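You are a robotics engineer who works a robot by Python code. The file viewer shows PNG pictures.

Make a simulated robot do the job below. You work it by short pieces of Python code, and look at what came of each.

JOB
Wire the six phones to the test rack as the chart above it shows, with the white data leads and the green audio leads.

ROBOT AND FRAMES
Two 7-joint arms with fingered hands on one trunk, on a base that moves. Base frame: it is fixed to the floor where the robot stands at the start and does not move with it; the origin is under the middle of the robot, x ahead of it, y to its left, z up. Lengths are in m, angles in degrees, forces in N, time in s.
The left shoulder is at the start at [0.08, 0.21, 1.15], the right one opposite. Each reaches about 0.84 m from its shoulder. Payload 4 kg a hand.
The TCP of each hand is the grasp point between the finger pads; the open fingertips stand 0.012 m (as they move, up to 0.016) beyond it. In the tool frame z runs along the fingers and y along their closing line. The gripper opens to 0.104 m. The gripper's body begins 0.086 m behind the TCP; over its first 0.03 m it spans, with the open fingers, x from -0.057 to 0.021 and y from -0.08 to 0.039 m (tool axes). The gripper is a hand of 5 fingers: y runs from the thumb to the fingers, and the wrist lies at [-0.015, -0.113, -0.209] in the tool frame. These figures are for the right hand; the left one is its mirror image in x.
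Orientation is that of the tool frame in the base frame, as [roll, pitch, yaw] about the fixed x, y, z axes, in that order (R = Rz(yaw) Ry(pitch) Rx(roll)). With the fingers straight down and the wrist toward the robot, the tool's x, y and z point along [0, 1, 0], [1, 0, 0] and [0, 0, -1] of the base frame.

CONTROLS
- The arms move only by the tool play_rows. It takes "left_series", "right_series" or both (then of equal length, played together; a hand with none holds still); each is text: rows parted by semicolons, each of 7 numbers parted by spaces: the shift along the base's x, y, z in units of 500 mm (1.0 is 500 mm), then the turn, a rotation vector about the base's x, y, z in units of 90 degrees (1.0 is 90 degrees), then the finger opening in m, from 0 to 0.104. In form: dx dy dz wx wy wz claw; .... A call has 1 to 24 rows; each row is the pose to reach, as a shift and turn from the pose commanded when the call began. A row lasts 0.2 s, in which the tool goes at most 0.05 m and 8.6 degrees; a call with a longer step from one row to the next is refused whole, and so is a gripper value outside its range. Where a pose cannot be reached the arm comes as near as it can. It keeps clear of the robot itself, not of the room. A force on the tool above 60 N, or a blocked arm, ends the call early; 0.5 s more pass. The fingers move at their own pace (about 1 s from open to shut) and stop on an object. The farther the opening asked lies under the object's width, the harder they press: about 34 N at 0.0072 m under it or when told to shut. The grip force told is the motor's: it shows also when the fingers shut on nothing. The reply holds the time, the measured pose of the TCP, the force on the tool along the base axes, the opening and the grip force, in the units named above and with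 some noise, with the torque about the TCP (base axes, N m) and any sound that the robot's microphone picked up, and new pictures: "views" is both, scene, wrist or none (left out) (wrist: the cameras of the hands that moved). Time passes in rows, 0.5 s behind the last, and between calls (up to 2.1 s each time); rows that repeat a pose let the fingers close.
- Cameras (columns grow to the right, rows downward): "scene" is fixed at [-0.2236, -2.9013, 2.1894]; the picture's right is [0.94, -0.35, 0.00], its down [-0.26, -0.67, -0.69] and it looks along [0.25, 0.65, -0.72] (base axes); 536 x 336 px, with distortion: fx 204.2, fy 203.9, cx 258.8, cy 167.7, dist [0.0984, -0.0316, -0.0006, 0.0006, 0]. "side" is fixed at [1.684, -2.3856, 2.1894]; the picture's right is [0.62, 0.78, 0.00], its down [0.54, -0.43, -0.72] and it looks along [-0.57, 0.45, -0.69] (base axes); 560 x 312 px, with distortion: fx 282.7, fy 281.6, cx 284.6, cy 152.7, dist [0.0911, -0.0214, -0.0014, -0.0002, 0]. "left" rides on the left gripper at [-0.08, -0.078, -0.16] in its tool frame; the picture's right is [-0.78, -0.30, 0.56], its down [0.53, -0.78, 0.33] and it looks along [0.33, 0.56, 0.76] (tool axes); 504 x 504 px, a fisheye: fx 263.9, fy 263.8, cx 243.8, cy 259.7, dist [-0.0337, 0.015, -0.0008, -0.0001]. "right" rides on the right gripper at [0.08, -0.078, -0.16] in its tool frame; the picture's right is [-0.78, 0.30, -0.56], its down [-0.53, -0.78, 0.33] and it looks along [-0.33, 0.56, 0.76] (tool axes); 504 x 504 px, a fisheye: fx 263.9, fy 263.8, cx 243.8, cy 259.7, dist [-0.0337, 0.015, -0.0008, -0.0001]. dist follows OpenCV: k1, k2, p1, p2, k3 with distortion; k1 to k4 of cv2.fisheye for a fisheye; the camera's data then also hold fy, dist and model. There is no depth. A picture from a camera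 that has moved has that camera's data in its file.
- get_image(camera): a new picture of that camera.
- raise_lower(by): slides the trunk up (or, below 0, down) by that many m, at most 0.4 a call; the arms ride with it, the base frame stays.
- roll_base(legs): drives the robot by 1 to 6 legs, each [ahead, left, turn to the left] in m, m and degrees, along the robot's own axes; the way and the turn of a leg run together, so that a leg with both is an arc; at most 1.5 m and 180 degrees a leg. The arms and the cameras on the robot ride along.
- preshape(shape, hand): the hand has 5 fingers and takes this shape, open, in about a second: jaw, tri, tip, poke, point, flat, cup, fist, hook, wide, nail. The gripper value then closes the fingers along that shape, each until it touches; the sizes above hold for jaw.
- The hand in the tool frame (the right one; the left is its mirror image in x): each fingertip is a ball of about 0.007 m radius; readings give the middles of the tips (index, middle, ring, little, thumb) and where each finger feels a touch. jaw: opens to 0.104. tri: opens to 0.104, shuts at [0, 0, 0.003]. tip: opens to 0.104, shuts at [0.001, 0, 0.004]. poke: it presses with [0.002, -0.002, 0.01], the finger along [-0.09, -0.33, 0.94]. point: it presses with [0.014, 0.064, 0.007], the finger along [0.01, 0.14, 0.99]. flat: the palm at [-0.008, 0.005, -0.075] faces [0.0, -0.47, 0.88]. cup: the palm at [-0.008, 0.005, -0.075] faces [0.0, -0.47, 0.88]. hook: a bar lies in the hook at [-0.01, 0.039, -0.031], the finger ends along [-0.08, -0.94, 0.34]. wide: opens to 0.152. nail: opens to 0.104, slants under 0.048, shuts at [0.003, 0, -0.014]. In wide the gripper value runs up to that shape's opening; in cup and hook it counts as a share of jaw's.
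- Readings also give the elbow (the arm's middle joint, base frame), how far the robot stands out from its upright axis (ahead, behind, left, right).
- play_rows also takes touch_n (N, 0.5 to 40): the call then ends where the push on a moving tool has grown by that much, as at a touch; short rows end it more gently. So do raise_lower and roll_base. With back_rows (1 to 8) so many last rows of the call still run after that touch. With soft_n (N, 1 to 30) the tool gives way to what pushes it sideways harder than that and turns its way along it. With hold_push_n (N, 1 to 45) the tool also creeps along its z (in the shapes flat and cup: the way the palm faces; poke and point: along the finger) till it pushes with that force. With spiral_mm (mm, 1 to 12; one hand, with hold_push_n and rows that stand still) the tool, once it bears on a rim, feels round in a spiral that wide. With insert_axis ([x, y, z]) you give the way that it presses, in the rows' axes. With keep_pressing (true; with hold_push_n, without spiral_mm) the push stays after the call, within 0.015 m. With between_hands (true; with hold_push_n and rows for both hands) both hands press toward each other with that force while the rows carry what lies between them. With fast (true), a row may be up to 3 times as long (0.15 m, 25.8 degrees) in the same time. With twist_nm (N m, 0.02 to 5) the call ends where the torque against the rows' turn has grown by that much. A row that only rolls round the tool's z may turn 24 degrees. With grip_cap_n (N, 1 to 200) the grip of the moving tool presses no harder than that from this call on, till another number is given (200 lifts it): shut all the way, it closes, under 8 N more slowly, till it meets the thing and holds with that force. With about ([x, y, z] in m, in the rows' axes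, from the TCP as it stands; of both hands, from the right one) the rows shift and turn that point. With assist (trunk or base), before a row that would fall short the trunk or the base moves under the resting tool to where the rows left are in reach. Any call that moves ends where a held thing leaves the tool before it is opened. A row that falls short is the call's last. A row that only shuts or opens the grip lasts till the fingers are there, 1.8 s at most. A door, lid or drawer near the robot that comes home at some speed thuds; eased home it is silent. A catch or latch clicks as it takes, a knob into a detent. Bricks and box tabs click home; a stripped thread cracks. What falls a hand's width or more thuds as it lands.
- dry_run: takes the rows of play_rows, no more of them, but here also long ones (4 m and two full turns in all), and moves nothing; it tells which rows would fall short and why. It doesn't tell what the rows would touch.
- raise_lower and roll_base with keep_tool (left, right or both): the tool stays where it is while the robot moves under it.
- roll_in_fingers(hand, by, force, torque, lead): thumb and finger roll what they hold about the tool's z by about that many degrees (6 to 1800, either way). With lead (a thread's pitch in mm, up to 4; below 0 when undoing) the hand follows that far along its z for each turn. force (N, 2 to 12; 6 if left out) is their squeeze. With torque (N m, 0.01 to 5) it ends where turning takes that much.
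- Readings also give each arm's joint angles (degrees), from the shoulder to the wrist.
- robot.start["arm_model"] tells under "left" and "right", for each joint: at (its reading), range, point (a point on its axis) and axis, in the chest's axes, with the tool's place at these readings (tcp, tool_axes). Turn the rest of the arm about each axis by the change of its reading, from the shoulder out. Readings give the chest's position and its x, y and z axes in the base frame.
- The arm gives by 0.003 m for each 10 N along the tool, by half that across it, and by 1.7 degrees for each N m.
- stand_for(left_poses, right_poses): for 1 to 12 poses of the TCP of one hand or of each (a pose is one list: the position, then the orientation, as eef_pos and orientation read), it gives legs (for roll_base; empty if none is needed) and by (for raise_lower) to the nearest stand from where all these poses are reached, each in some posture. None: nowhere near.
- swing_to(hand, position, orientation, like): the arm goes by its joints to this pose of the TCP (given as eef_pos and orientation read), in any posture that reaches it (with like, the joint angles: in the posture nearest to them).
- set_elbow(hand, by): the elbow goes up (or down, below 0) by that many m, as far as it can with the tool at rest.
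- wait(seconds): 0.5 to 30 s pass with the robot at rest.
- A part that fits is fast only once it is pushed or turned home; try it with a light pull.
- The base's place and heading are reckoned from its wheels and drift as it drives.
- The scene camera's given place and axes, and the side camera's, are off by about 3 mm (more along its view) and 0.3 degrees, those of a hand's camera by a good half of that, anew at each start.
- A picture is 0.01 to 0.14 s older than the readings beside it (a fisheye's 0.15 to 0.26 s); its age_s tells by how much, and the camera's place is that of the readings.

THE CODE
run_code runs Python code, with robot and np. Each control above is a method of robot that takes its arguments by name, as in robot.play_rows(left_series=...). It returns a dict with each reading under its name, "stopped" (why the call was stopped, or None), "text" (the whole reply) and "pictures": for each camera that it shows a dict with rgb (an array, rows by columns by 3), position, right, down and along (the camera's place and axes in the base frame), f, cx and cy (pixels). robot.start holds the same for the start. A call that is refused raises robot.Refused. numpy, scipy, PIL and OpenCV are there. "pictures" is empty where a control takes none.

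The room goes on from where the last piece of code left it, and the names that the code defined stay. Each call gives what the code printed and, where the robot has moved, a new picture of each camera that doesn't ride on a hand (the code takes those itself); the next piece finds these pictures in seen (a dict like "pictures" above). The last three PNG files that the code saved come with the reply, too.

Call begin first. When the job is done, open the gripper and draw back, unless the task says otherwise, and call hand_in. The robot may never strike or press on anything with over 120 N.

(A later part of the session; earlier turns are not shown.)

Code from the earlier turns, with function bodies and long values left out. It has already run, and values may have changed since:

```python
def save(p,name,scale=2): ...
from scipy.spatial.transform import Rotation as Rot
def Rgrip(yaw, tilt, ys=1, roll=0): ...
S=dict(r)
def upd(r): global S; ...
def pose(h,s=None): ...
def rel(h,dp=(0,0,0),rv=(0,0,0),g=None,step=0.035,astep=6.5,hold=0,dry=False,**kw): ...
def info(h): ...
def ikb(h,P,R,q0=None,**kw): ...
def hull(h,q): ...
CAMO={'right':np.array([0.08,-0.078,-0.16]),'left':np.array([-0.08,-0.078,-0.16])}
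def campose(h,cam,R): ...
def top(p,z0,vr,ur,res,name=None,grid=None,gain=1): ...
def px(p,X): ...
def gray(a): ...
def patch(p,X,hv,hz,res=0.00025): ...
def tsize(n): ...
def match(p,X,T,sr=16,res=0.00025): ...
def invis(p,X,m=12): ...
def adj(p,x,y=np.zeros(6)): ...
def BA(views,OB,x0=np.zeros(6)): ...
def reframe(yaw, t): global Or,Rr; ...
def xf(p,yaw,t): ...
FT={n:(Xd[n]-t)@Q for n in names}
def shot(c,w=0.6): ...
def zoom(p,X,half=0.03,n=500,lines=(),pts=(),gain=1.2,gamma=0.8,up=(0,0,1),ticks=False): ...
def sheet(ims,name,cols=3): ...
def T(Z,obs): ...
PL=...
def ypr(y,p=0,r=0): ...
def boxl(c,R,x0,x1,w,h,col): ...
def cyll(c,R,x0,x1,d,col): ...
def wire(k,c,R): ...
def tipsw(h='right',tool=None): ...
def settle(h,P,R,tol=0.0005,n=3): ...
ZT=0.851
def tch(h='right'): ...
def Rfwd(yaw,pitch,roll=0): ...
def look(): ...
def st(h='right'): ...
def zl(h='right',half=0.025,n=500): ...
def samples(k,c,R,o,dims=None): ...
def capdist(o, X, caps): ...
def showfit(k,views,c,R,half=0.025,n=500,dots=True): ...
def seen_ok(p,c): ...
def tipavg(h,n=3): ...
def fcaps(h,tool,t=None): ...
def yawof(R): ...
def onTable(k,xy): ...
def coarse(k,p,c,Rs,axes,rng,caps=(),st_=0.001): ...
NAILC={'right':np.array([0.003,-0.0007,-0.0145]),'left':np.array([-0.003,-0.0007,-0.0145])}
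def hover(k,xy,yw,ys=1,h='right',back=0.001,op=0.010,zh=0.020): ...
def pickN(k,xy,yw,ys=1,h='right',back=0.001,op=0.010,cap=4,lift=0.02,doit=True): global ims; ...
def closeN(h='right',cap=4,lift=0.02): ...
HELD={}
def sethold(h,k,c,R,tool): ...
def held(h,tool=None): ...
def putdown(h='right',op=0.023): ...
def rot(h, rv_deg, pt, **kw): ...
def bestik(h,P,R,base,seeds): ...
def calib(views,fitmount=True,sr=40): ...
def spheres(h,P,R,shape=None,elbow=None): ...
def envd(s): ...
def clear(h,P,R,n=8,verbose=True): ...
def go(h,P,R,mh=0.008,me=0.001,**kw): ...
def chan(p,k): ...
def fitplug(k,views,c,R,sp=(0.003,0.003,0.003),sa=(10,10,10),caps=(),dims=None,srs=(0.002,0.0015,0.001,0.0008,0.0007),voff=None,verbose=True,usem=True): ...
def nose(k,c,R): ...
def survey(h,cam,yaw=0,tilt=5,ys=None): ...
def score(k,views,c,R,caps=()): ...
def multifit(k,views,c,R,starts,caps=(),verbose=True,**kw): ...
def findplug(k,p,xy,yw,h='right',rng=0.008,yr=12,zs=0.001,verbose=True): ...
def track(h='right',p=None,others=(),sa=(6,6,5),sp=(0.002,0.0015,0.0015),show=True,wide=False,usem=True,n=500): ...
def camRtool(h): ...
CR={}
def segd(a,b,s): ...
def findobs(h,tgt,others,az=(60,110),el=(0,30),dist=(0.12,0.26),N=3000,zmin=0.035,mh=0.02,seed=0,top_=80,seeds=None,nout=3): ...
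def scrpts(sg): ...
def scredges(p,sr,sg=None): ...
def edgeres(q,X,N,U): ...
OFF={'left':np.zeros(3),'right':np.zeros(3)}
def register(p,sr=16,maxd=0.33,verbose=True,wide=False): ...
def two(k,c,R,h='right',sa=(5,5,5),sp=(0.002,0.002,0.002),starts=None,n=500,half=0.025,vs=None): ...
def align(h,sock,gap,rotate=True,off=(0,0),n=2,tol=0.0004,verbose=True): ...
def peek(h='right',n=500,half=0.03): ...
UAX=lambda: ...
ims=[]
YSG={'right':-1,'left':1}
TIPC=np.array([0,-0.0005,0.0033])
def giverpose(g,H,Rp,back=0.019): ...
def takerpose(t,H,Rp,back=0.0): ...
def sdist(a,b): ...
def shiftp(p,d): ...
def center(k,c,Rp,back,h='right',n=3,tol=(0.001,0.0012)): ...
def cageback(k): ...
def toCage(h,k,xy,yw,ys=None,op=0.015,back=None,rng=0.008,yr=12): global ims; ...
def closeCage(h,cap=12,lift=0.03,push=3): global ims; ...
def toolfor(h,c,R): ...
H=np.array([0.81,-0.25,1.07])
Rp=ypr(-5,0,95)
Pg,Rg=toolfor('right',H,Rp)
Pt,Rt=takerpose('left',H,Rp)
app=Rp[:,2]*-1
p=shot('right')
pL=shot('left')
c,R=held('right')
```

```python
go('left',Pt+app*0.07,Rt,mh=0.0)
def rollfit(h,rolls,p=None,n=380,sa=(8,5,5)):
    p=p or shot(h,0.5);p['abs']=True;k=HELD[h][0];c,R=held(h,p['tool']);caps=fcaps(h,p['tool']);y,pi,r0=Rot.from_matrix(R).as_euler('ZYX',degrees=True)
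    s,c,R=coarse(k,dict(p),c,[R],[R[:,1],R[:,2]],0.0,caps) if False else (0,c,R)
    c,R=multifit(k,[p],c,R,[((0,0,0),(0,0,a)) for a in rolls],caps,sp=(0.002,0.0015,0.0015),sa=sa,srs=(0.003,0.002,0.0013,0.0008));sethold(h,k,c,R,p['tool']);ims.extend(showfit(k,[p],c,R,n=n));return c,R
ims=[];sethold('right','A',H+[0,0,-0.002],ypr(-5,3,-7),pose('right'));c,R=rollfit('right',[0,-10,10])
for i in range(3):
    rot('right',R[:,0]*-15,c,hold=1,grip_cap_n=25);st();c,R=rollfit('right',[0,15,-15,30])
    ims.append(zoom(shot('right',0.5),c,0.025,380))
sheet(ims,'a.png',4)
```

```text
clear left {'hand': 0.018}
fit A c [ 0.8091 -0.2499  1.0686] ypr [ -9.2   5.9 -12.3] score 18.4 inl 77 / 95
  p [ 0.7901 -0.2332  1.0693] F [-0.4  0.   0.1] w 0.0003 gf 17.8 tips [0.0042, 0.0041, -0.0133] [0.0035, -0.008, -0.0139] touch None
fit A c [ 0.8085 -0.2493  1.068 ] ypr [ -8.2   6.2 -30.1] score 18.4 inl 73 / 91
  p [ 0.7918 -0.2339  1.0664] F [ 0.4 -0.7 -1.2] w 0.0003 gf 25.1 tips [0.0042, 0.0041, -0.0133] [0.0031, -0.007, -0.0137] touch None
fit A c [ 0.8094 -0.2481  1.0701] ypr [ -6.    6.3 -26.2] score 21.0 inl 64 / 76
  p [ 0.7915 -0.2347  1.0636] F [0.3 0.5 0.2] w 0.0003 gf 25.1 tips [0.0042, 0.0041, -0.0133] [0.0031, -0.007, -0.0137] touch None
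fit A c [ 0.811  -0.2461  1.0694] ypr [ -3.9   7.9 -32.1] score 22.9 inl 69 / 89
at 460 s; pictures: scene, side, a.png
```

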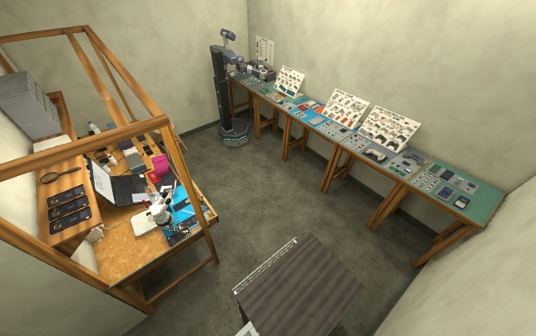

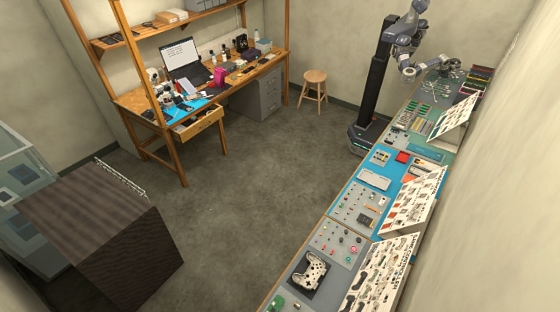

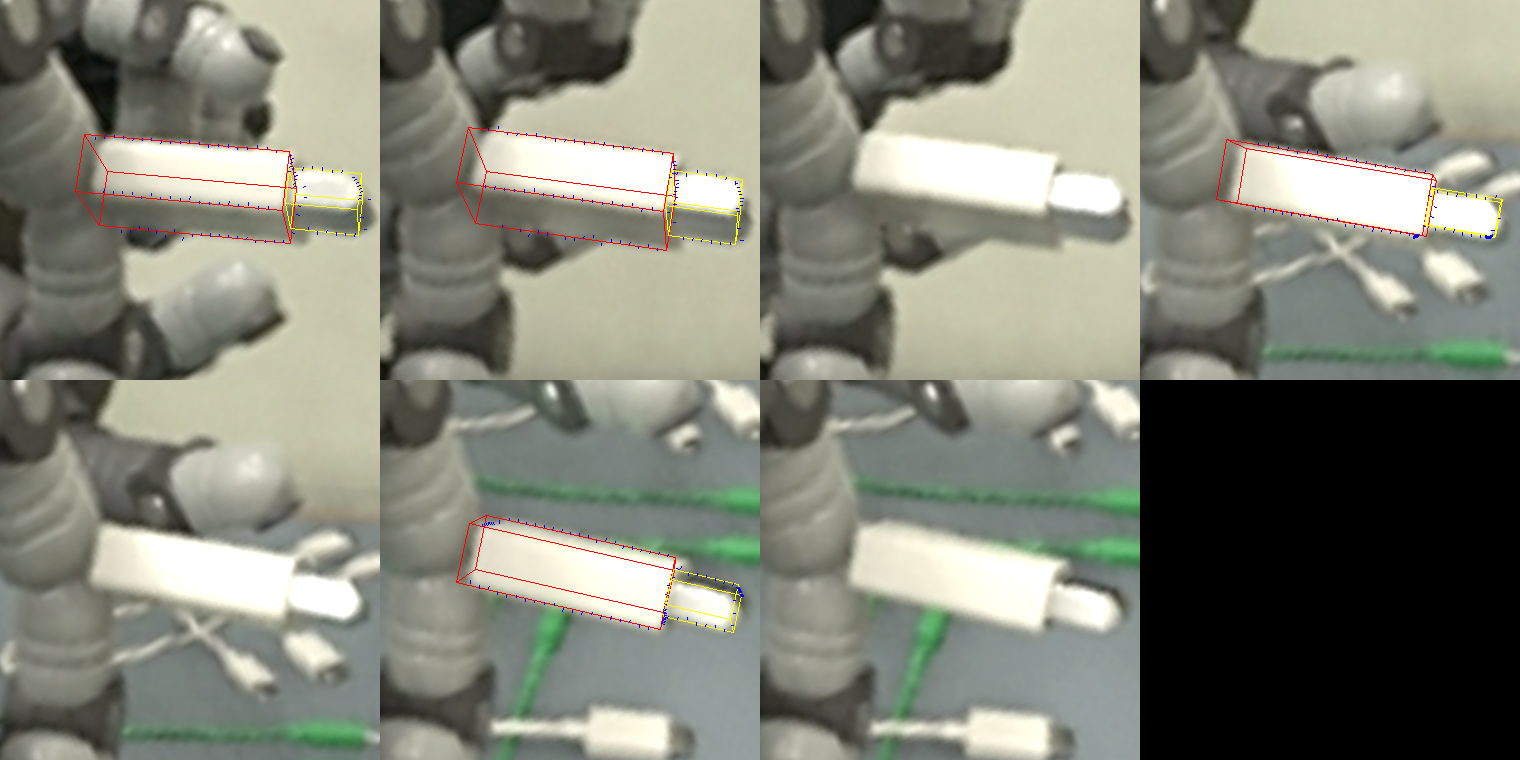

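```python
def fine(h,P,R,shape,g):
    sx=1 if h=='right' else -1;a=g/2+0.0072
    if shape=='nail': ch=[([(0.004,a-0.002,-0.0135),(0.004,a+0.017,-0.0135)],0.0074),([(0.004,a+0.017,-0.0135),(0.004,a*0.6+0.036,-0.033),(0.005,0.036,-0.08)],0.0085),([(0.003,-a-0.001,-0.0145),(0.003,-a-0.026,-0.019),(0.003,-0.044,-0.055)],0.0085)]
    else: ch=[([(0,a,0.004),(0.001,a+0.011,-0.006)],0.0073),([(0.001,a+0.011,-0.006),(0.003,a*0.7+0.025,-0.031),(0.005,0.036,-0.08)],0.0083),([(0,-a,0.003),(0.001,-a*0.8-0.014,-0.02),(0.002,-0.038,-0.055)],0.0085)]
    o=[]
    for pts,r in ch:
        pts=np.array(pts)*[sx,1,1]
        for p_,q_ in zip(pts[:-1],pts[1:]):
            for t in np.linspace(0,1,10): o.append([*(R@(p_+(q_-p_)*t)+P),r])
    s=spheres(h,P,R,shape);loc=(s[:,:3]-P)@R;return np.vstack([o,s[(loc[:,2]<-0.06)|(loc[:,0]*sx<-0.005)]])
for k,back in(('A',0.020),('C',0.018)):
  for TILT in(40,48):
    out=[]
    for d in range(60,301,15):
        Rg=ypr(0,0,d)@Rgrip(0,0,-1);Pg=-np.array([back,0,0])-Rg@[0.003,-0.0015,-0.009];Rt=Rgrip(0,TILT,-1);Pt=np.array([0.001,0,0])-Rt@TIPC
        out.append((d,int(round(1e3*min(sdist(fine('right',Pg,Rg,'nail',0),fine('left',Pt,Rt,'tip',g)) for g in(PL[k]['W']-0.003,PL[k]['W']+0.008))))))
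    print(k,TILT,out)
TILT=48
for Hz in(1.08,1.12):
  q=np.array(S['right_joint angles'])
  for d in(120,150,180,210):
    Rg=ypr(-5,0,d)@Rgrip(0,0,-1);Pg=np.array([0.79,-0.27,Hz])-Rg@[0.003,0,-0.009];q,e,m,pts=ikb('right',Pg,Rg,q);print(Hz,d,q.round(),round(e,3),round(m),{k:round(v,2) for k,v in envd(spheres('right',Pg,Rg,'nail',pts[3])).items() if v<0.08})
```

```text
A 40 [(60, -21), (75, -16), (90, -13), (105, -11), (120, -16), (135, -12), (150, -7), (165, -1), (180, 1), (195, -4), (210, -8), (225, -12), (240, -16), (255, -11), (270, -12), (285, -18), (300, -24)]
A 48 [(60, -20), (75, -15), (90, -14), (105, -12), (120, -14), (135, -15), (150, -10), (165, -3), (180, -1), (195, -6), (210, -11), (225, -15), (240, -13), (255, -11), (270, -16), (285, -22), (300, -19)]
C 40 [(60, -22), (75, -15), (90, -13), (105, -10), (120, -15), (135, -14), (150, -8), (165, -2), (180, 0), (195, -5), (210, -10), (225, -14), (240, -16), (255, -10), (270, -13), (285, -20), (300, -23)]
C 48 [(60, -20), (75, -15), (90, -15), (105, -12), (120, -12), (135, -16), (150, -11), (165, -4), (180, -2), (195, -7), (210, -12), (225, -17), (240, -12), (255, -12), (270, -16), (285, -22), (300, -21)]
1.08 120 [ 57.  37. -63.  95. 112. -76. 113.] 0.0 39 {'board': np.float64(0.08), 'board2': np.float64(0.07), 'bits': np.float64(0.08)}
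1.08 150 [ 37.  17. -39.  82. 123. -83.  93.] 0.0 32 {'table': np.float64(0.04), 'board': np.float64(0.07), 'bits': np.float64(0.01)}
1.08 180 [-13.  15.   9.  66. 141. -93.  78.] 0.0 22 {'rack': np.float64(0.03), 'table': np.float64(-0.01), 'bits': np.float64(0.02)}
1.08 210 [ -55.   35.   70.   49.  137. -112.   79.] 0.001 3 {'rack': np.float64(0.02), 'table': np.float64(-0.04)}
1.12 120 [ 55.  42. -60.  97. 114. -74. 119.] 0.0 41 {'board2': np.float64(0.07)}
1.12 150 [ 36.  19. -36.  88. 123. -80. 100.] 0.0 35 {'table': np.float64(0.06), 'board': np.float64(0.08), 'bits': np.float64(0.03)}
1.12 180 [-13.  15.   9.  74. 141. -86.  82.] 0.0 23 {'rack': np.float64(0.03), 'table': np.float64(0.02), 'bits': np.float64(0.03)}
1.12 210 [ -60.   36.   74.   59.  136. -106.   83.] 0.0 9 {'rack': np.float64(0.02), 'table': np.float64(-0.0)}
at 460 s; pictures: none, as the robot has not moved
```

```python
go('left',[0.85,-0.08,1.10],Rgrip(0,50,-1,-60));go('left',[0.90,0.03,1.10],Rgrip(0,70,-1));info('left')
go('right',[0.80,-0.31,1.0],Rgrip(0,0,-1,35),step=0.02)
go('right',[0.81,-0.345,0.90],Rgrip(0,0,-1),step=0.02);st()
p=shot('right');save(p,'r.png');top(p,ZT+0.004,(-0.15,-0.45),(0.92,0.62),0.0003,'a.png',0.02)
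```

```text
left p [0.8979 0.0292 1.1022] z [ 0.94  -0.001 -0.342] y [ 0.    -1.     0.002] q [25.5, 33.0, 0.9, 108.2, 59.5, -87.2, -111.9] elb [0.55 0.07 0.94] F [ 0.2  0.2 -0.1] w 0.0276 gf 0.0
  p [ 0.8088 -0.3452  0.9011] F [ 0.7 -0.5 -1.7] w 0.0003 gf 11.5 tips [0.0047, 0.005, -0.0118] [0.0032, -0.008, -0.0133] touch [[0.0114, 0.0033, -0.0121], None, None, None, None]
at 471 s; pictures: scene, side, r.png, a.png
```

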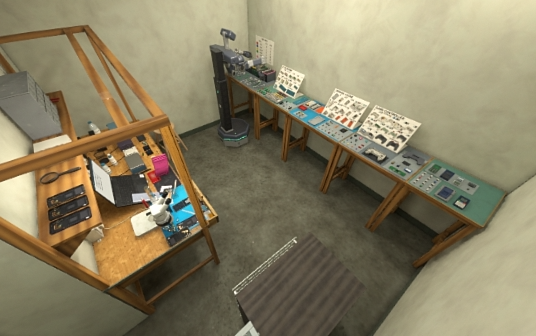

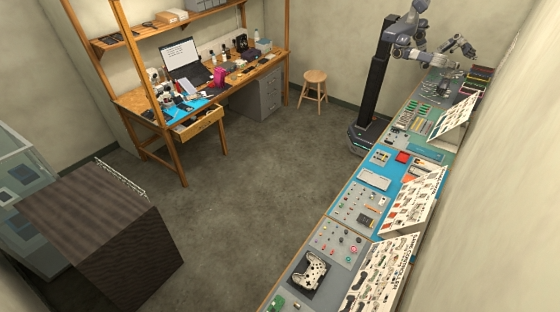

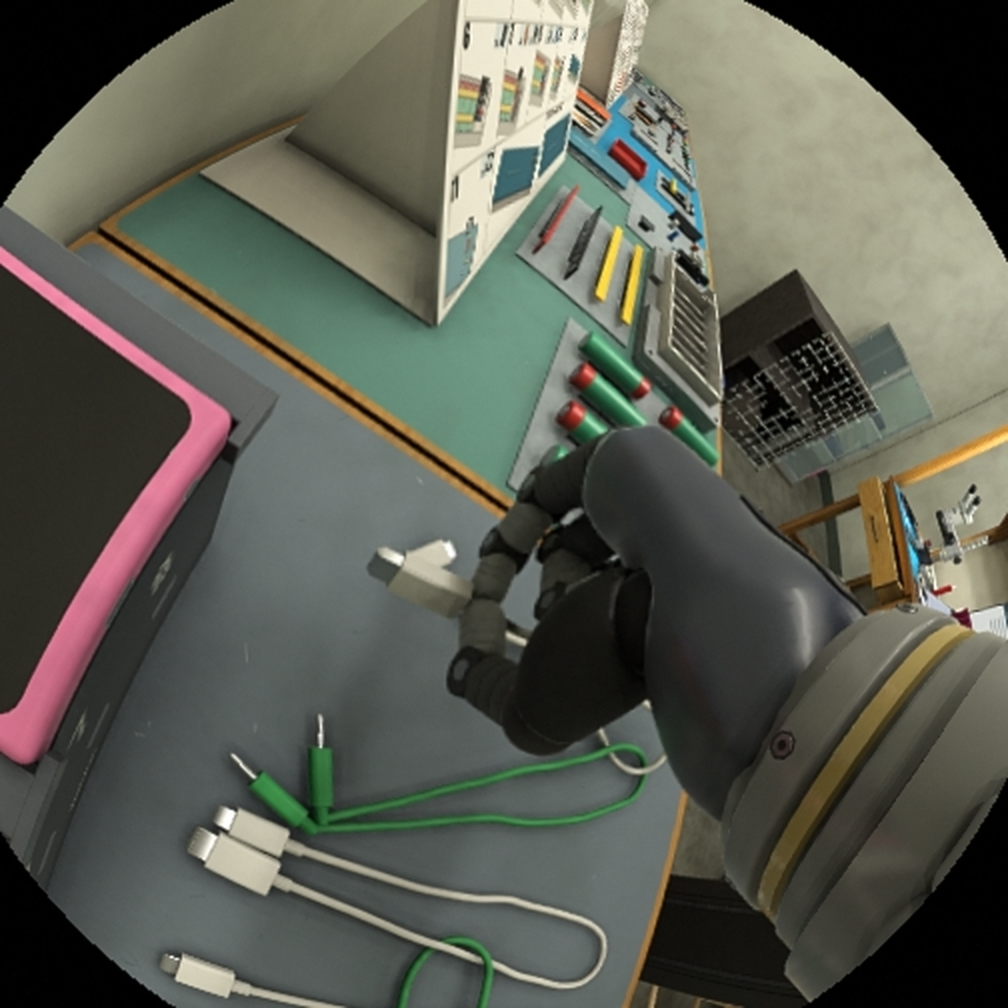

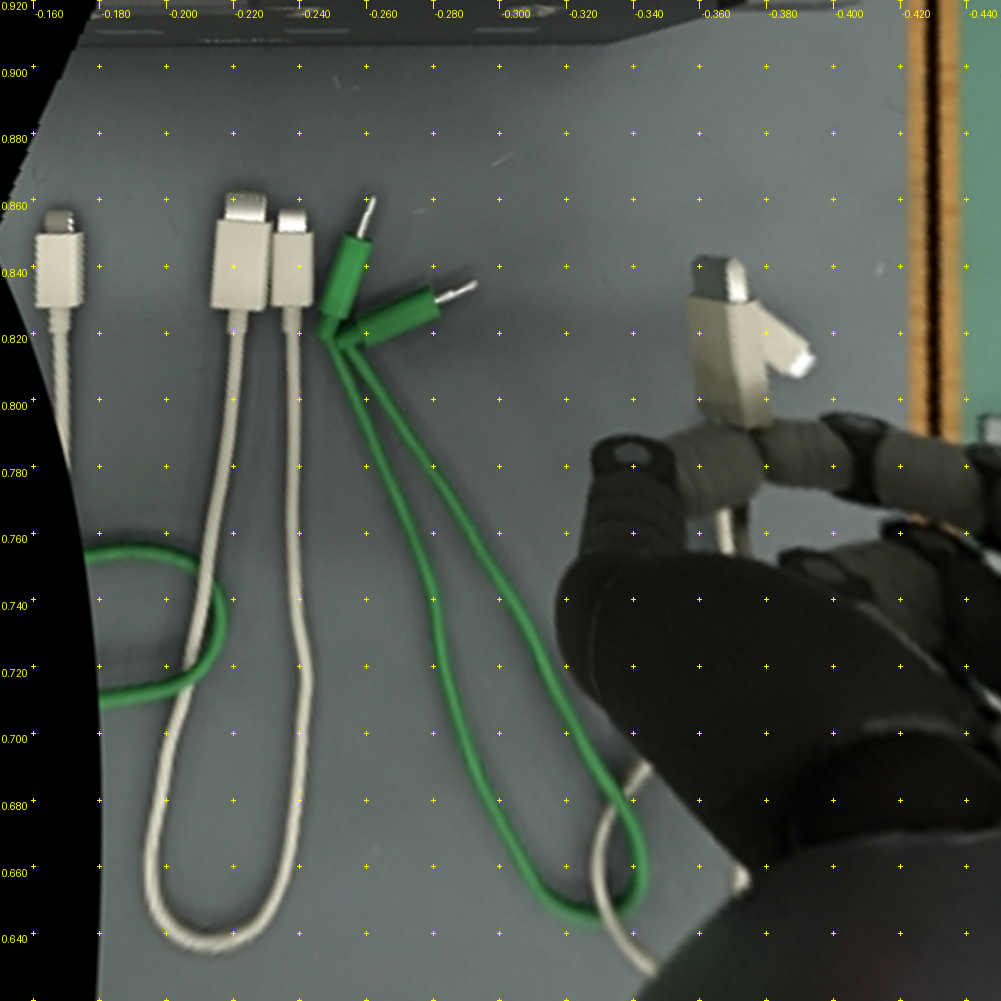

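```python
go('right',[0.842,-0.325,0.868],Rgrip(0,0,-1),step=0.012);putdown(op=0.02);rel('right',[-0.02,0,0.04])
p=register(shot('right'));top(p,ZT+0.004,(-0.22,-0.44),(0.92,0.72),0.0003,'b.png',0.02)
go('right',[0.80,-0.34,0.97],Rgrip(-120,0,1));go('right',[0.80,-0.34,0.97],Rgrip(-50,10,1));go('right',[0.82,-0.33,0.92],Rgrip(0,50,1));info('right')
p=register(shot('right'));save(p,'r.png');top(p,ZT+0.004,(-0.22,-0.44),(0.92,0.72),0.0003,'a.png',0.02)
```

```text
STOPPED: stopped in row 9 (right hand): the force on the tool changed by as much as was asked; the commanded pose now lies on the row's line, as far along as the tool got
reg right 0 23 dTCP mm [ 0.  -2.6  0.9] drot [ 0.   -0.   -0.21] med 0.08
right p [ 0.8195 -0.3309  0.9209] z [ 0.763  0.    -0.647] y [0.001 1.    0.001] q [60.7, 84.5, -119.9, 113.5, 14.1, -12.7, 0.5] elb [ 0.53 -0.69  1.19] F [-0.3 -0.  -0.4] w 0.0201 gf 0.1
register: too few 0 0
at 487 s; pictures: scene, side, b.png, r.png, a.png
```

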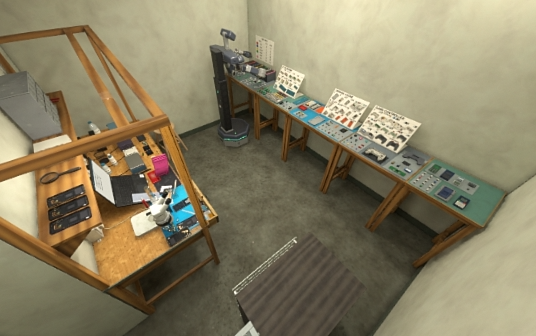

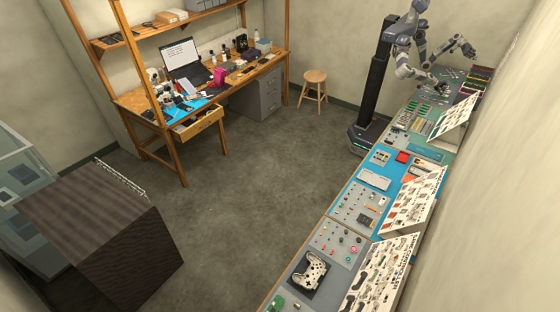

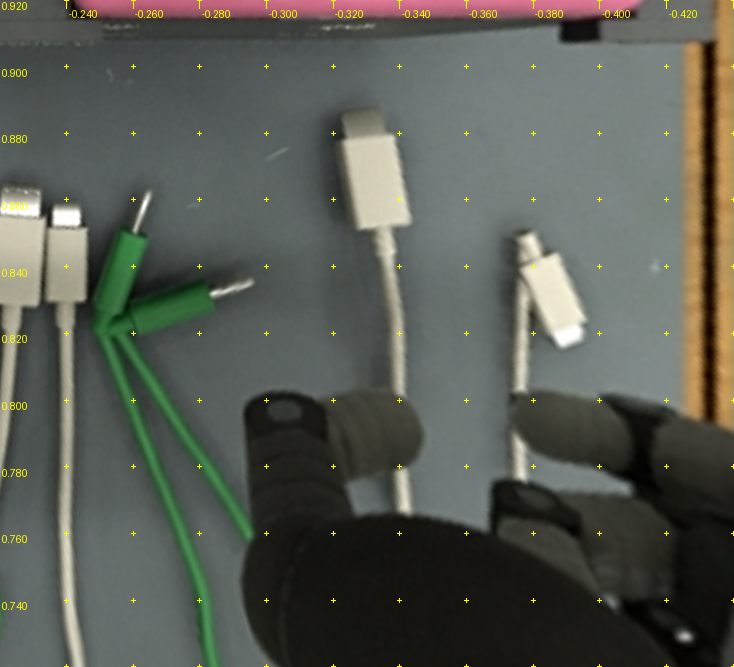

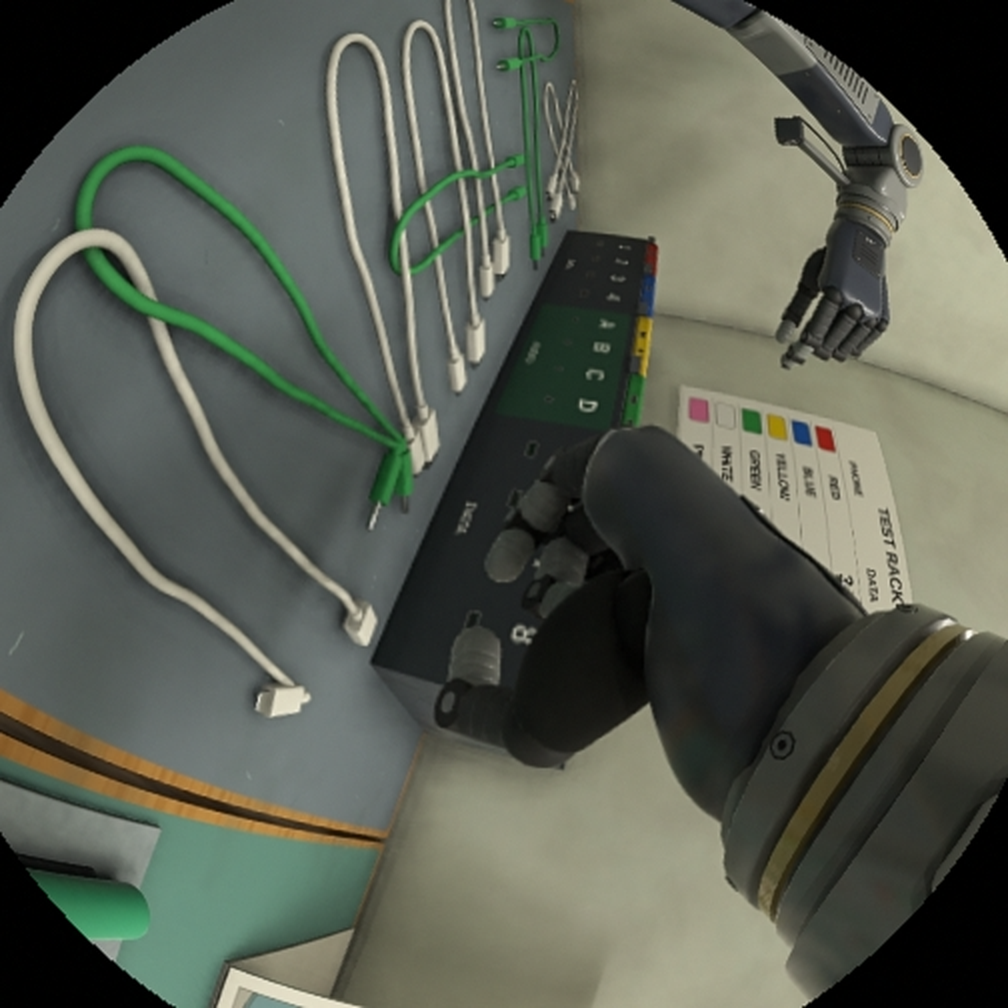

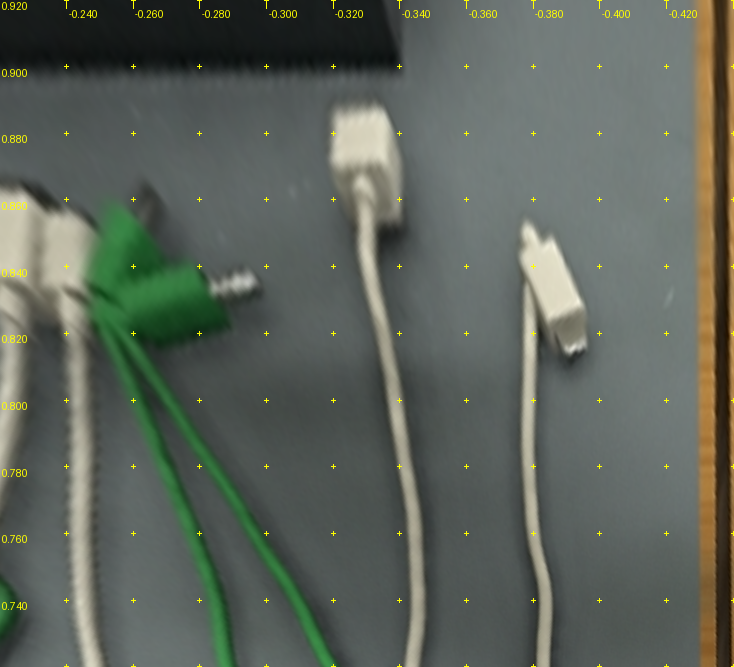

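```python
upd(robot.set_elbow(hand='right',by=-0.15));info('right')
def pinchpt(h): return NAILC[h] if S[h+'_shape']=='nail' else TIPC
def truego(h,Pp,R,**kw):
    # put the pinch point at the true bench place Pp
    return go(h,np.array(Pp)-R@pinchpt(h)-OFF[h],R,**kw)
c=np.array([0.866,-0.3325,ZT+0.0045]);Rg=Rgrip(7,50,1)
truego('right',c-ypr(7)@[0.005,0,0]+[0,0,0.022],Rg,g=0.024,hold=1)
p=register(shot('right'));ims=[]
c1,R1=multifit('A',[p],c,ypr(7,4),[((0,0,0),(0,0,0)),((0,0,0.001),(0,5,0))],fcaps('right',p['tool']),sp=(0.0015,0.002,0.002),sa=(3,6,2),srs=(0.003,0.002,0.001,0.0008));ims+=showfit('A',[p],c1,R1)
r=rel('right',[0,0,-0.025],step=0.002,touch_n=3);st()
p=register(shot('right'));ims.append(zoom(p,c1,0.03,500,lines=wire('A',c1,R1),pts=tipsw(tool=p['tool'])));print(tipsw(tool=p['tool']))
sheet(ims,'a.png');save(p,'r.png')
```

```text
right p [ 0.8193 -0.3295  0.9188] z [ 0.76   0.002 -0.649] y [0.002 1.    0.006] q [72.4, 56.6, -103.9, 113.4, 56.3, -32.9, -65.2] elb [ 0.46 -0.66  1.04] F [-0.1 -0.1 -0.2] w 0.0201 gf 0.1
  clear right {'table': 0.016}
register: too few 0 0
fit A c [ 0.8649 -0.3304  0.8576] ypr [ 6.1 10.2  1.8] score 22.6 inl 59 / 72
STOPPED: stopped in row 12 (right hand): the force on the tool changed by as much as was asked; the commanded pose now lies on the row's line, as far along as the tool got
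  p [ 0.8731 -0.3278  0.8512] F [ 0.  -0.5  0.5] w 0.0241 gf 0.0 tips [0.0017, 0.02, -0.0133] [0.0018, -0.0199, -0.0141] touch None
register: too few 0 0
[[ 0.8595 -0.3123  0.8592]
 [ 0.8635 -0.352   0.8597]]
at 494 s; pictures: scene, side, a.png, r.png
```

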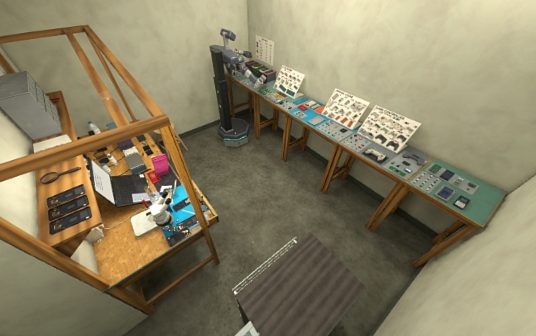

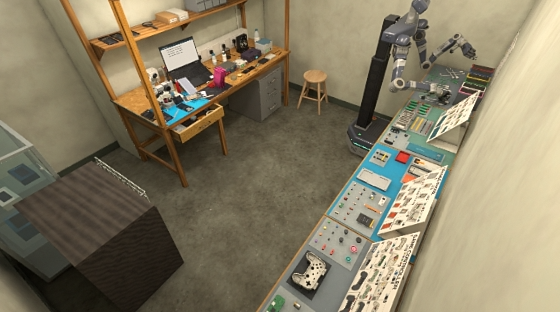

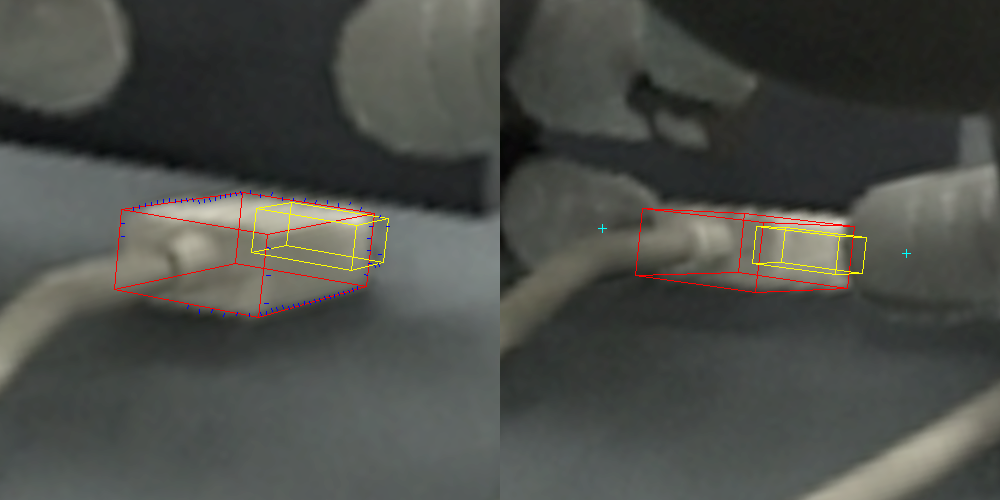

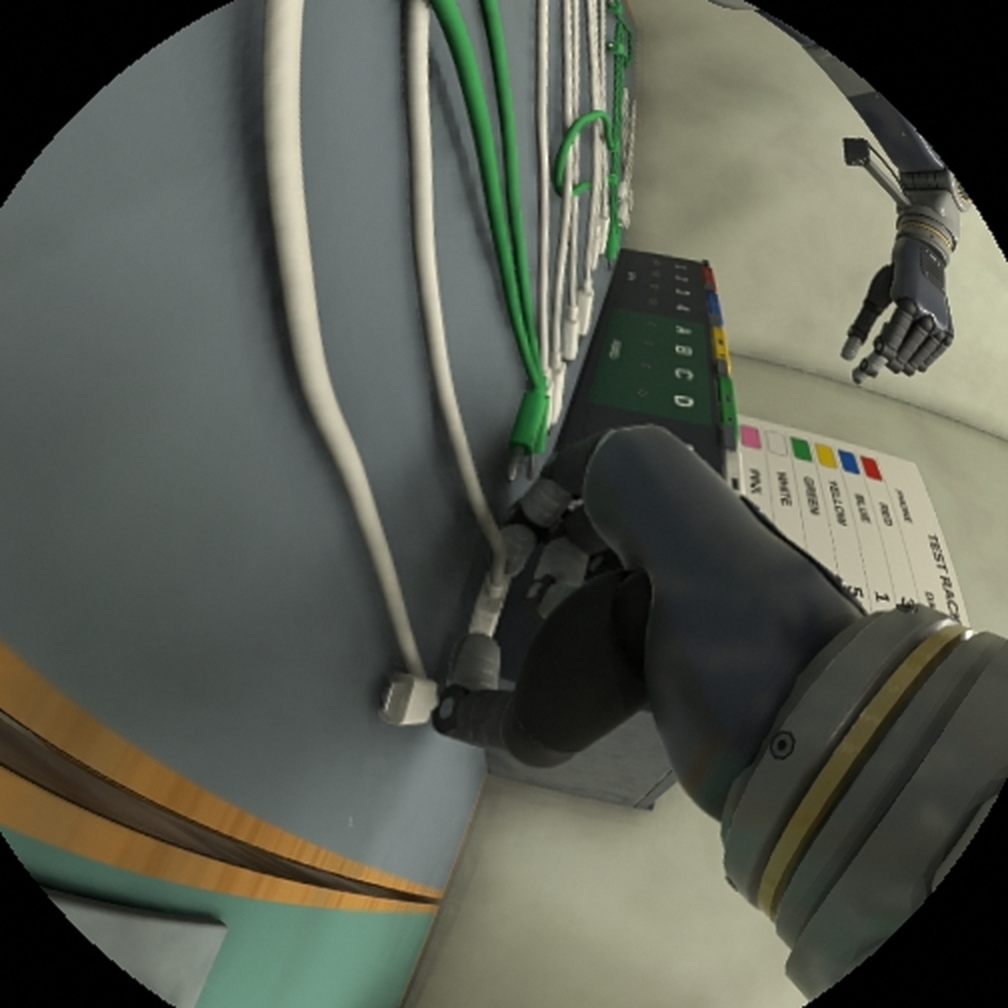

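```python
DOWN=lambda:[0.,0.,-1.]
ims=[];sethold('right','A',c1,R1,p['tool'])
rel('right',hold=2,hold_push_n=3,insert_axis=DOWN());rel('right',g=0,hold=3,hold_push_n=3,insert_axis=DOWN(),grip_cap_n=5);st();zl()
rel('right',hold=2,grip_cap_n=15);st();zl()
r=rel('right',[0,0,0.02],step=0.005,hold=1);st();zl()
rel('right',hold=2,grip_cap_n=30);st();zl()
upd(robot.wait(seconds=8));st();zl()
sheet(ims,'a.png')
```

```text
p [ 0.8728 -0.3269  0.8513] F [0.3 0.2 3.6] w 0.0126 gf 5.0 tips [0.0033, 0.0131, -0.014] [0.0033, -0.0145, -0.016] touch [[0.0056, 0.0078, -0.0105], None, None, None, [0.0033, -0.0079, -0.0145]]
  p [ 0.8736 -0.3277  0.8524] F [-0.   0.6  3.2] w 0.0114 gf 14.3 tips [0.0033, 0.0131, -0.014] [0.0016, -0.014, -0.0144] touch [[0.001, 0.008, -0.0089], None, None, None, [0.0001, -0.0078, -0.0114]]
  p [ 0.8742 -0.3295  0.8683] F [0.1 0.5 0.2] w 0.0114 gf 6.7 tips [0.0028, 0.013, -0.0126] [0.0034, -0.0145, -0.0149] touch [[0.0002, 0.0068, -0.0108], None, None, None, [0.0004, -0.0085, -0.0127]]
  p [ 0.8738 -0.3298  0.8687] F [-0.3 -0.1  0.2] w 0.0108 gf 14.2 tips [0.0029, 0.0117, -0.0133] [0.0024, -0.0141, -0.015] touch [[-0.0001, 0.0071, -0.0099], None, None, None, [-0.0007, -0.0086, -0.0113]]
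  p [ 0.8738 -0.3298  0.8687] F [-0.1 -0.  -0.2] w 0.0106 gf 14.2 tips [0.0029, 0.0117, -0.0133] [0.0024, -0.0141, -0.015] touch [[0.0002, 0.0069, -0.0086], None, None, None, [0.0016, -0.0085, -0.0117]]
at 509 s; pictures: scene, side, a.png
```

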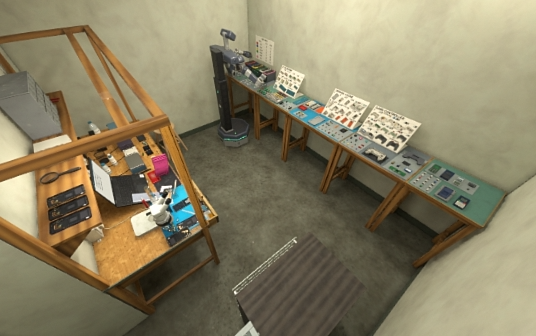

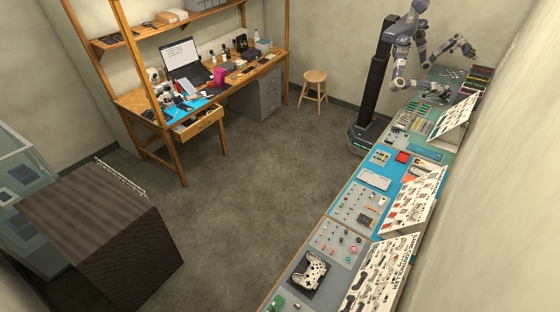

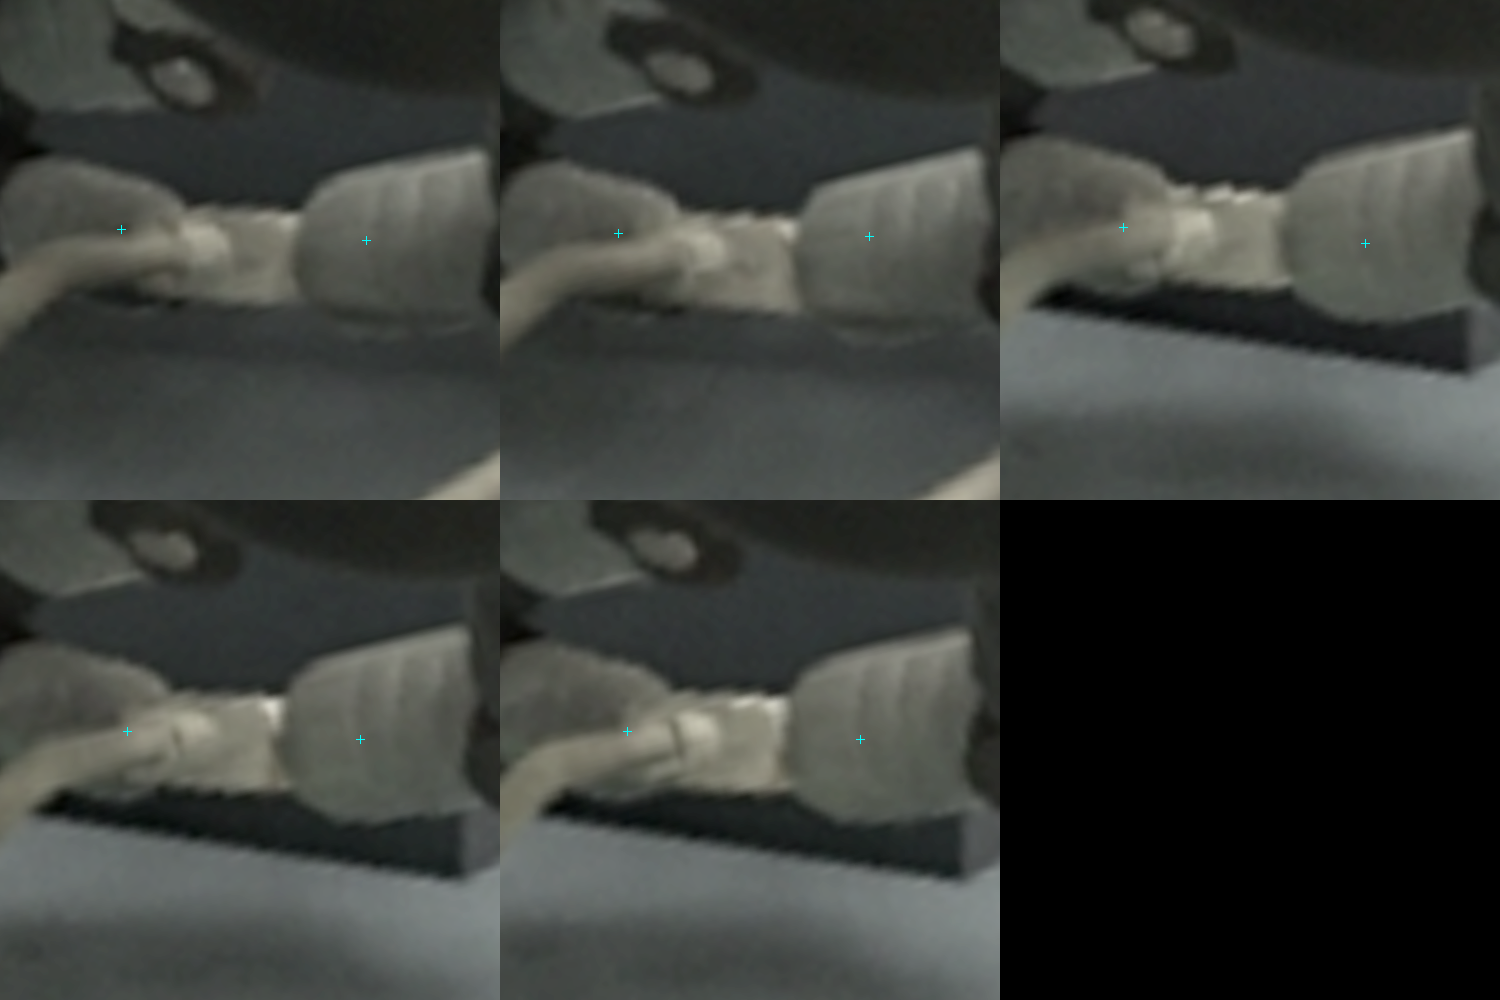

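```python
import inspect
names=[k for k,v in globals().items() if callable(v) and getattr(v,'__module__',None) in (None,'__main__','builtins') or (callable(v) and hasattr(v,'__code__') and v.__code__.co_filename==shot.__code__.co_filename)]
print(S.keys())
ims=[]
p=shot('right',0.5);save(p,'r.png')
ims.append(zoom(p,tipsw('right').mean(0),0.04,600))
sheet(ims,'a.png')
st()
```

```text
dict_keys(['stopped', 'text', 'clock', 'left_eef_pos', 'left_orientation', 'left_contact_force', 'left_mean force', 'left_torque', 'left_grip_width', 'left_grasp_force', 'left_shape', 'left_fingertips', 'left_joint angles', 'left_elbow', 'right_eef_pos', 'right_orientation', 'right_contact_force', 'right_mean force', 'right_torque', 'right_grip_width', 'right_grasp_force', 'right_shape', 'right_fingertips', 'right_touch', 'right_joint angles', 'right_elbow', 'trunk travel left (down, up)', 'robot x, y, heading', 'stands out', 'chest position', 'chest axes', 'pictures'])
  p [ 0.8738 -0.3298  0.8687] F [-0.2  0.  -0.3] w 0.0106 gf 13.6 tips [0.0029, 0.0117, -0.0133] [0.0024, -0.0141, -0.015] touch [[0.0001, 0.0071, -0.009], None, None, None, [0.0005, -0.0092, -0.0122]]
at 510 s; pictures: scene, side, r.png, a.png
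```

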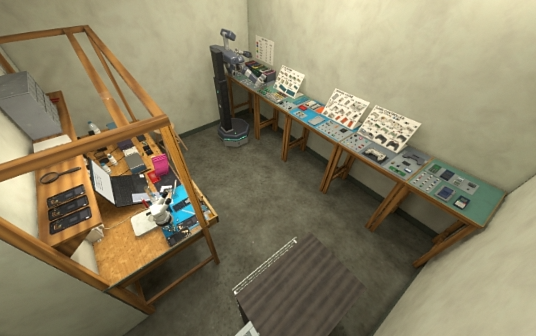

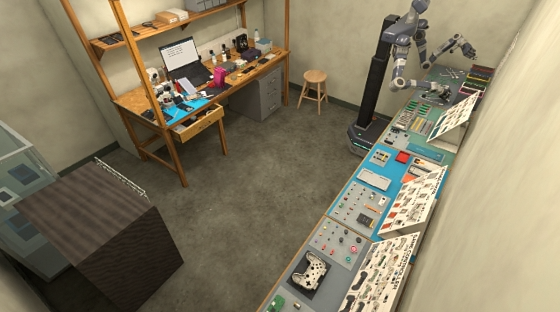

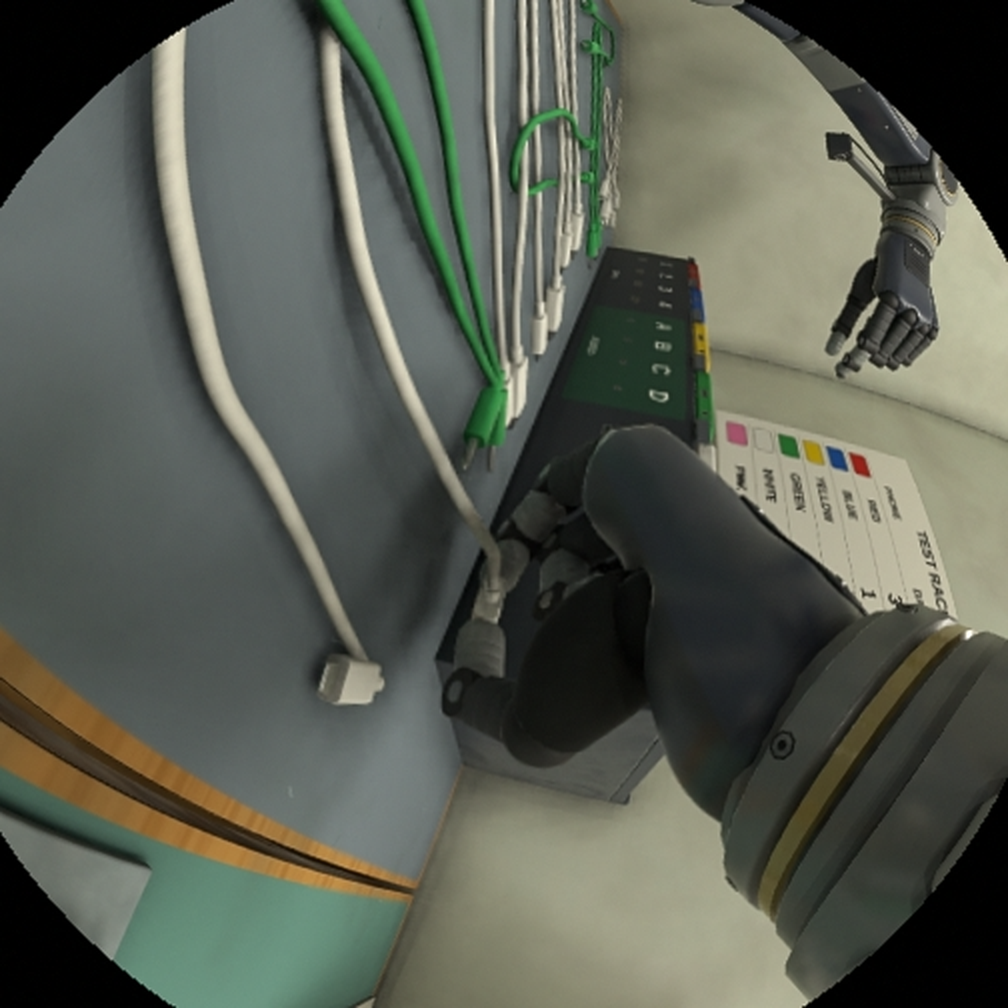

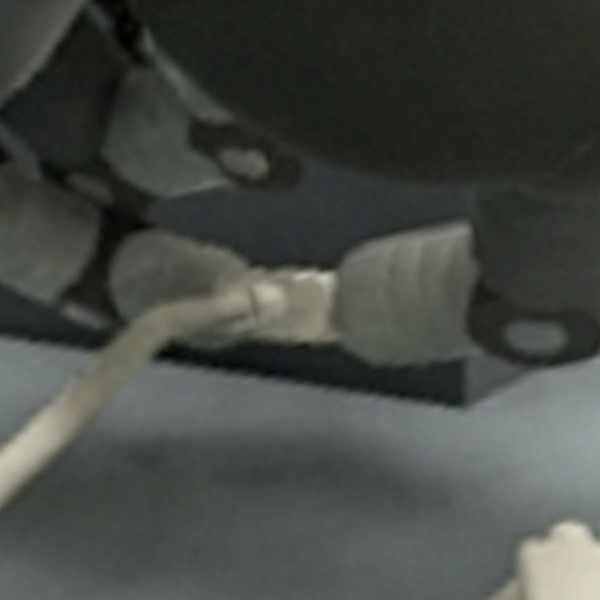

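```python
c,R=held('right');print(c,Rot.from_matrix(R).as_euler('ZYX',degrees=True))
ct=FT['8']+[-0.017-PL['A']['L']/2-PL['A']['l'],0,0]
P,Rt=toolfor('right',ct,np.eye(3));print(P,Rt[:,2],clear('right',P,Rt))
rel('right',[0,0,0.03],step=0.008);st()
r=go('right',P-OFF['right'],Rt,step=0.01,astep=3,hold=1);st();info('right');info('left')
for yw,tl,cam in [(0,70,(0.80,-0.14,0.93)),(20,70,(0.80,-0.14,0.93)),(20,90,(0.80,-0.14,0.93)),(20,108,(0.80,-0.14,0.93)),(0,90,(0.82,-0.14,0.93)),(-20,70,(0.82,-0.14,0.93))]:
    Rl=Rgrip(yw,tl,-1);Pl=campose('left',cam,Rl);q,e,m,pts=ikb('left',Pl,Rl)
    print(yw,tl,Pl.round(3),round(e,4),round(m,1),{k:round(float(v),3) for k,v in clear('left',Pl,Rl,verbose=False).items()})
print(CAMO,CR)
```

```text
[ 0.8656 -0.3294  0.8742] [ 6.0907 10.1938  1.7872]
  clear right {'table': 0.018}
[ 0.8774 -0.2984  0.8937] [ 0.8685 -0.007  -0.4956] {'rack': np.float64(0.032559243933714795), 'table': np.float64(0.01809451345167435), 'wall': np.float64(0.1865592439337148), 'board': np.float64(0.0977763895361653), 'board2': np.float64(0.1361169886665104), 'bits': np.float64(0.02509719416017591), 'hand': np.float64(0.2742067277699753)}
  p [ 0.8738 -0.3301  0.8992] F [0.6 0.2 0.2] w 0.0106 gf 13.4 tips [0.0029, 0.0117, -0.0133] [0.0024, -0.0141, -0.015] touch [[-0.0004, 0.0072, -0.0096], None, None, None, [0.0008, -0.009, -0.0122]]
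  p [ 0.8782 -0.2944  0.8957] F [-0.1 -0.5 -0.6] w 0.0107 gf 13.5 tips [0.0029, 0.0117, -0.0133] [0.0026, -0.0153, -0.0149] touch [[-0.0001, 0.0074, -0.0088], None, None, None, [0.0005, -0.0096, -0.0122]]
right p [ 0.8782 -0.2944  0.8957] z [ 0.872 -0.004 -0.49 ] y [-0.013  0.999 -0.032] q [62.2, 46.8, -101.2, 101.1, 42.6, -23.7, -69.6] elb [ 0.49 -0.62  1.01] F [-0.1 -0.5 -0.6] w 0.0107 gf 13.5
left p [0.9004 0.0273 1.1019] z [ 0.938 -0.003 -0.345] y [-0.001 -1.     0.004] q [25.4, 32.9, 0.9, 108.2, 59.6, -87.1, -111.9] elb [0.55 0.07 0.94] F [-0.7  0.1  0.2] w 0.0276 gf 0.0
0 70 [ 0.978 -0.218  0.95 ] 0.0 63.9 {'rack': -0.018, 'table': 0.046, 'wall': 0.07, 'board': 0.24, 'board2': 0.241, 'bits': 0.22, 'hand': 0.021}
20 70 [ 0.994 -0.153  0.95 ] 0.0 61.8 {'rack': -0.018, 'table': 0.046, 'wall': 0.051, 'board': 0.278, 'board2': 0.278, 'bits': 0.262, 'hand': 0.067}
20 90 [ 0.977 -0.159  1.01 ] 0.0 56.7 {'rack': 0.018, 'table': 0.047, 'wall': 0.067, 'board': 0.271, 'board2': 0.271, 'bits': 0.26, 'hand': 0.06}
20 108 [ 0.946 -0.17   1.056] 0.0 54.8 {'rack': 0.046, 'table': 0.048, 'wall': 0.098, 'board': 0.262, 'board2': 0.265, 'bits': 0.255, 'hand': 0.047}
0 90 [ 0.98  -0.218  1.01 ] 0.0 61.6 {'rack': 0.018, 'table': 0.046, 'wall': 0.068, 'board': 0.241, 'board2': 0.241, 'bits': 0.232, 'hand': 0.037}
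-20 70 [ 0.96  -0.274  0.95 ] 0.0 45.8 {'rack': -0.018, 'table': 0.042, 'wall': 0.084, 'board': 0.201, 'board2': 0.201, 'bits': 0.188, 'hand': -0.002}
{'right': array([ 0.08 , -0.078, -0.16 ]), 'left': array([-0.08 , -0.078, -0.16 ])} {'left': array([[-0.7756,  0.5349,  0.3353],
       [-0.2968, -0.7777,  0.5541],
       [ 0.5571,  0.3302,  0.7619]]), 'right': array([[-0.7767, -0.5329, -0.3358],
       [ 0.2928, -0.7775,  0.5566],
       [-0.5577,  0.334 ,  0.7599]])}
at 513 s; pictures: scene, side
```

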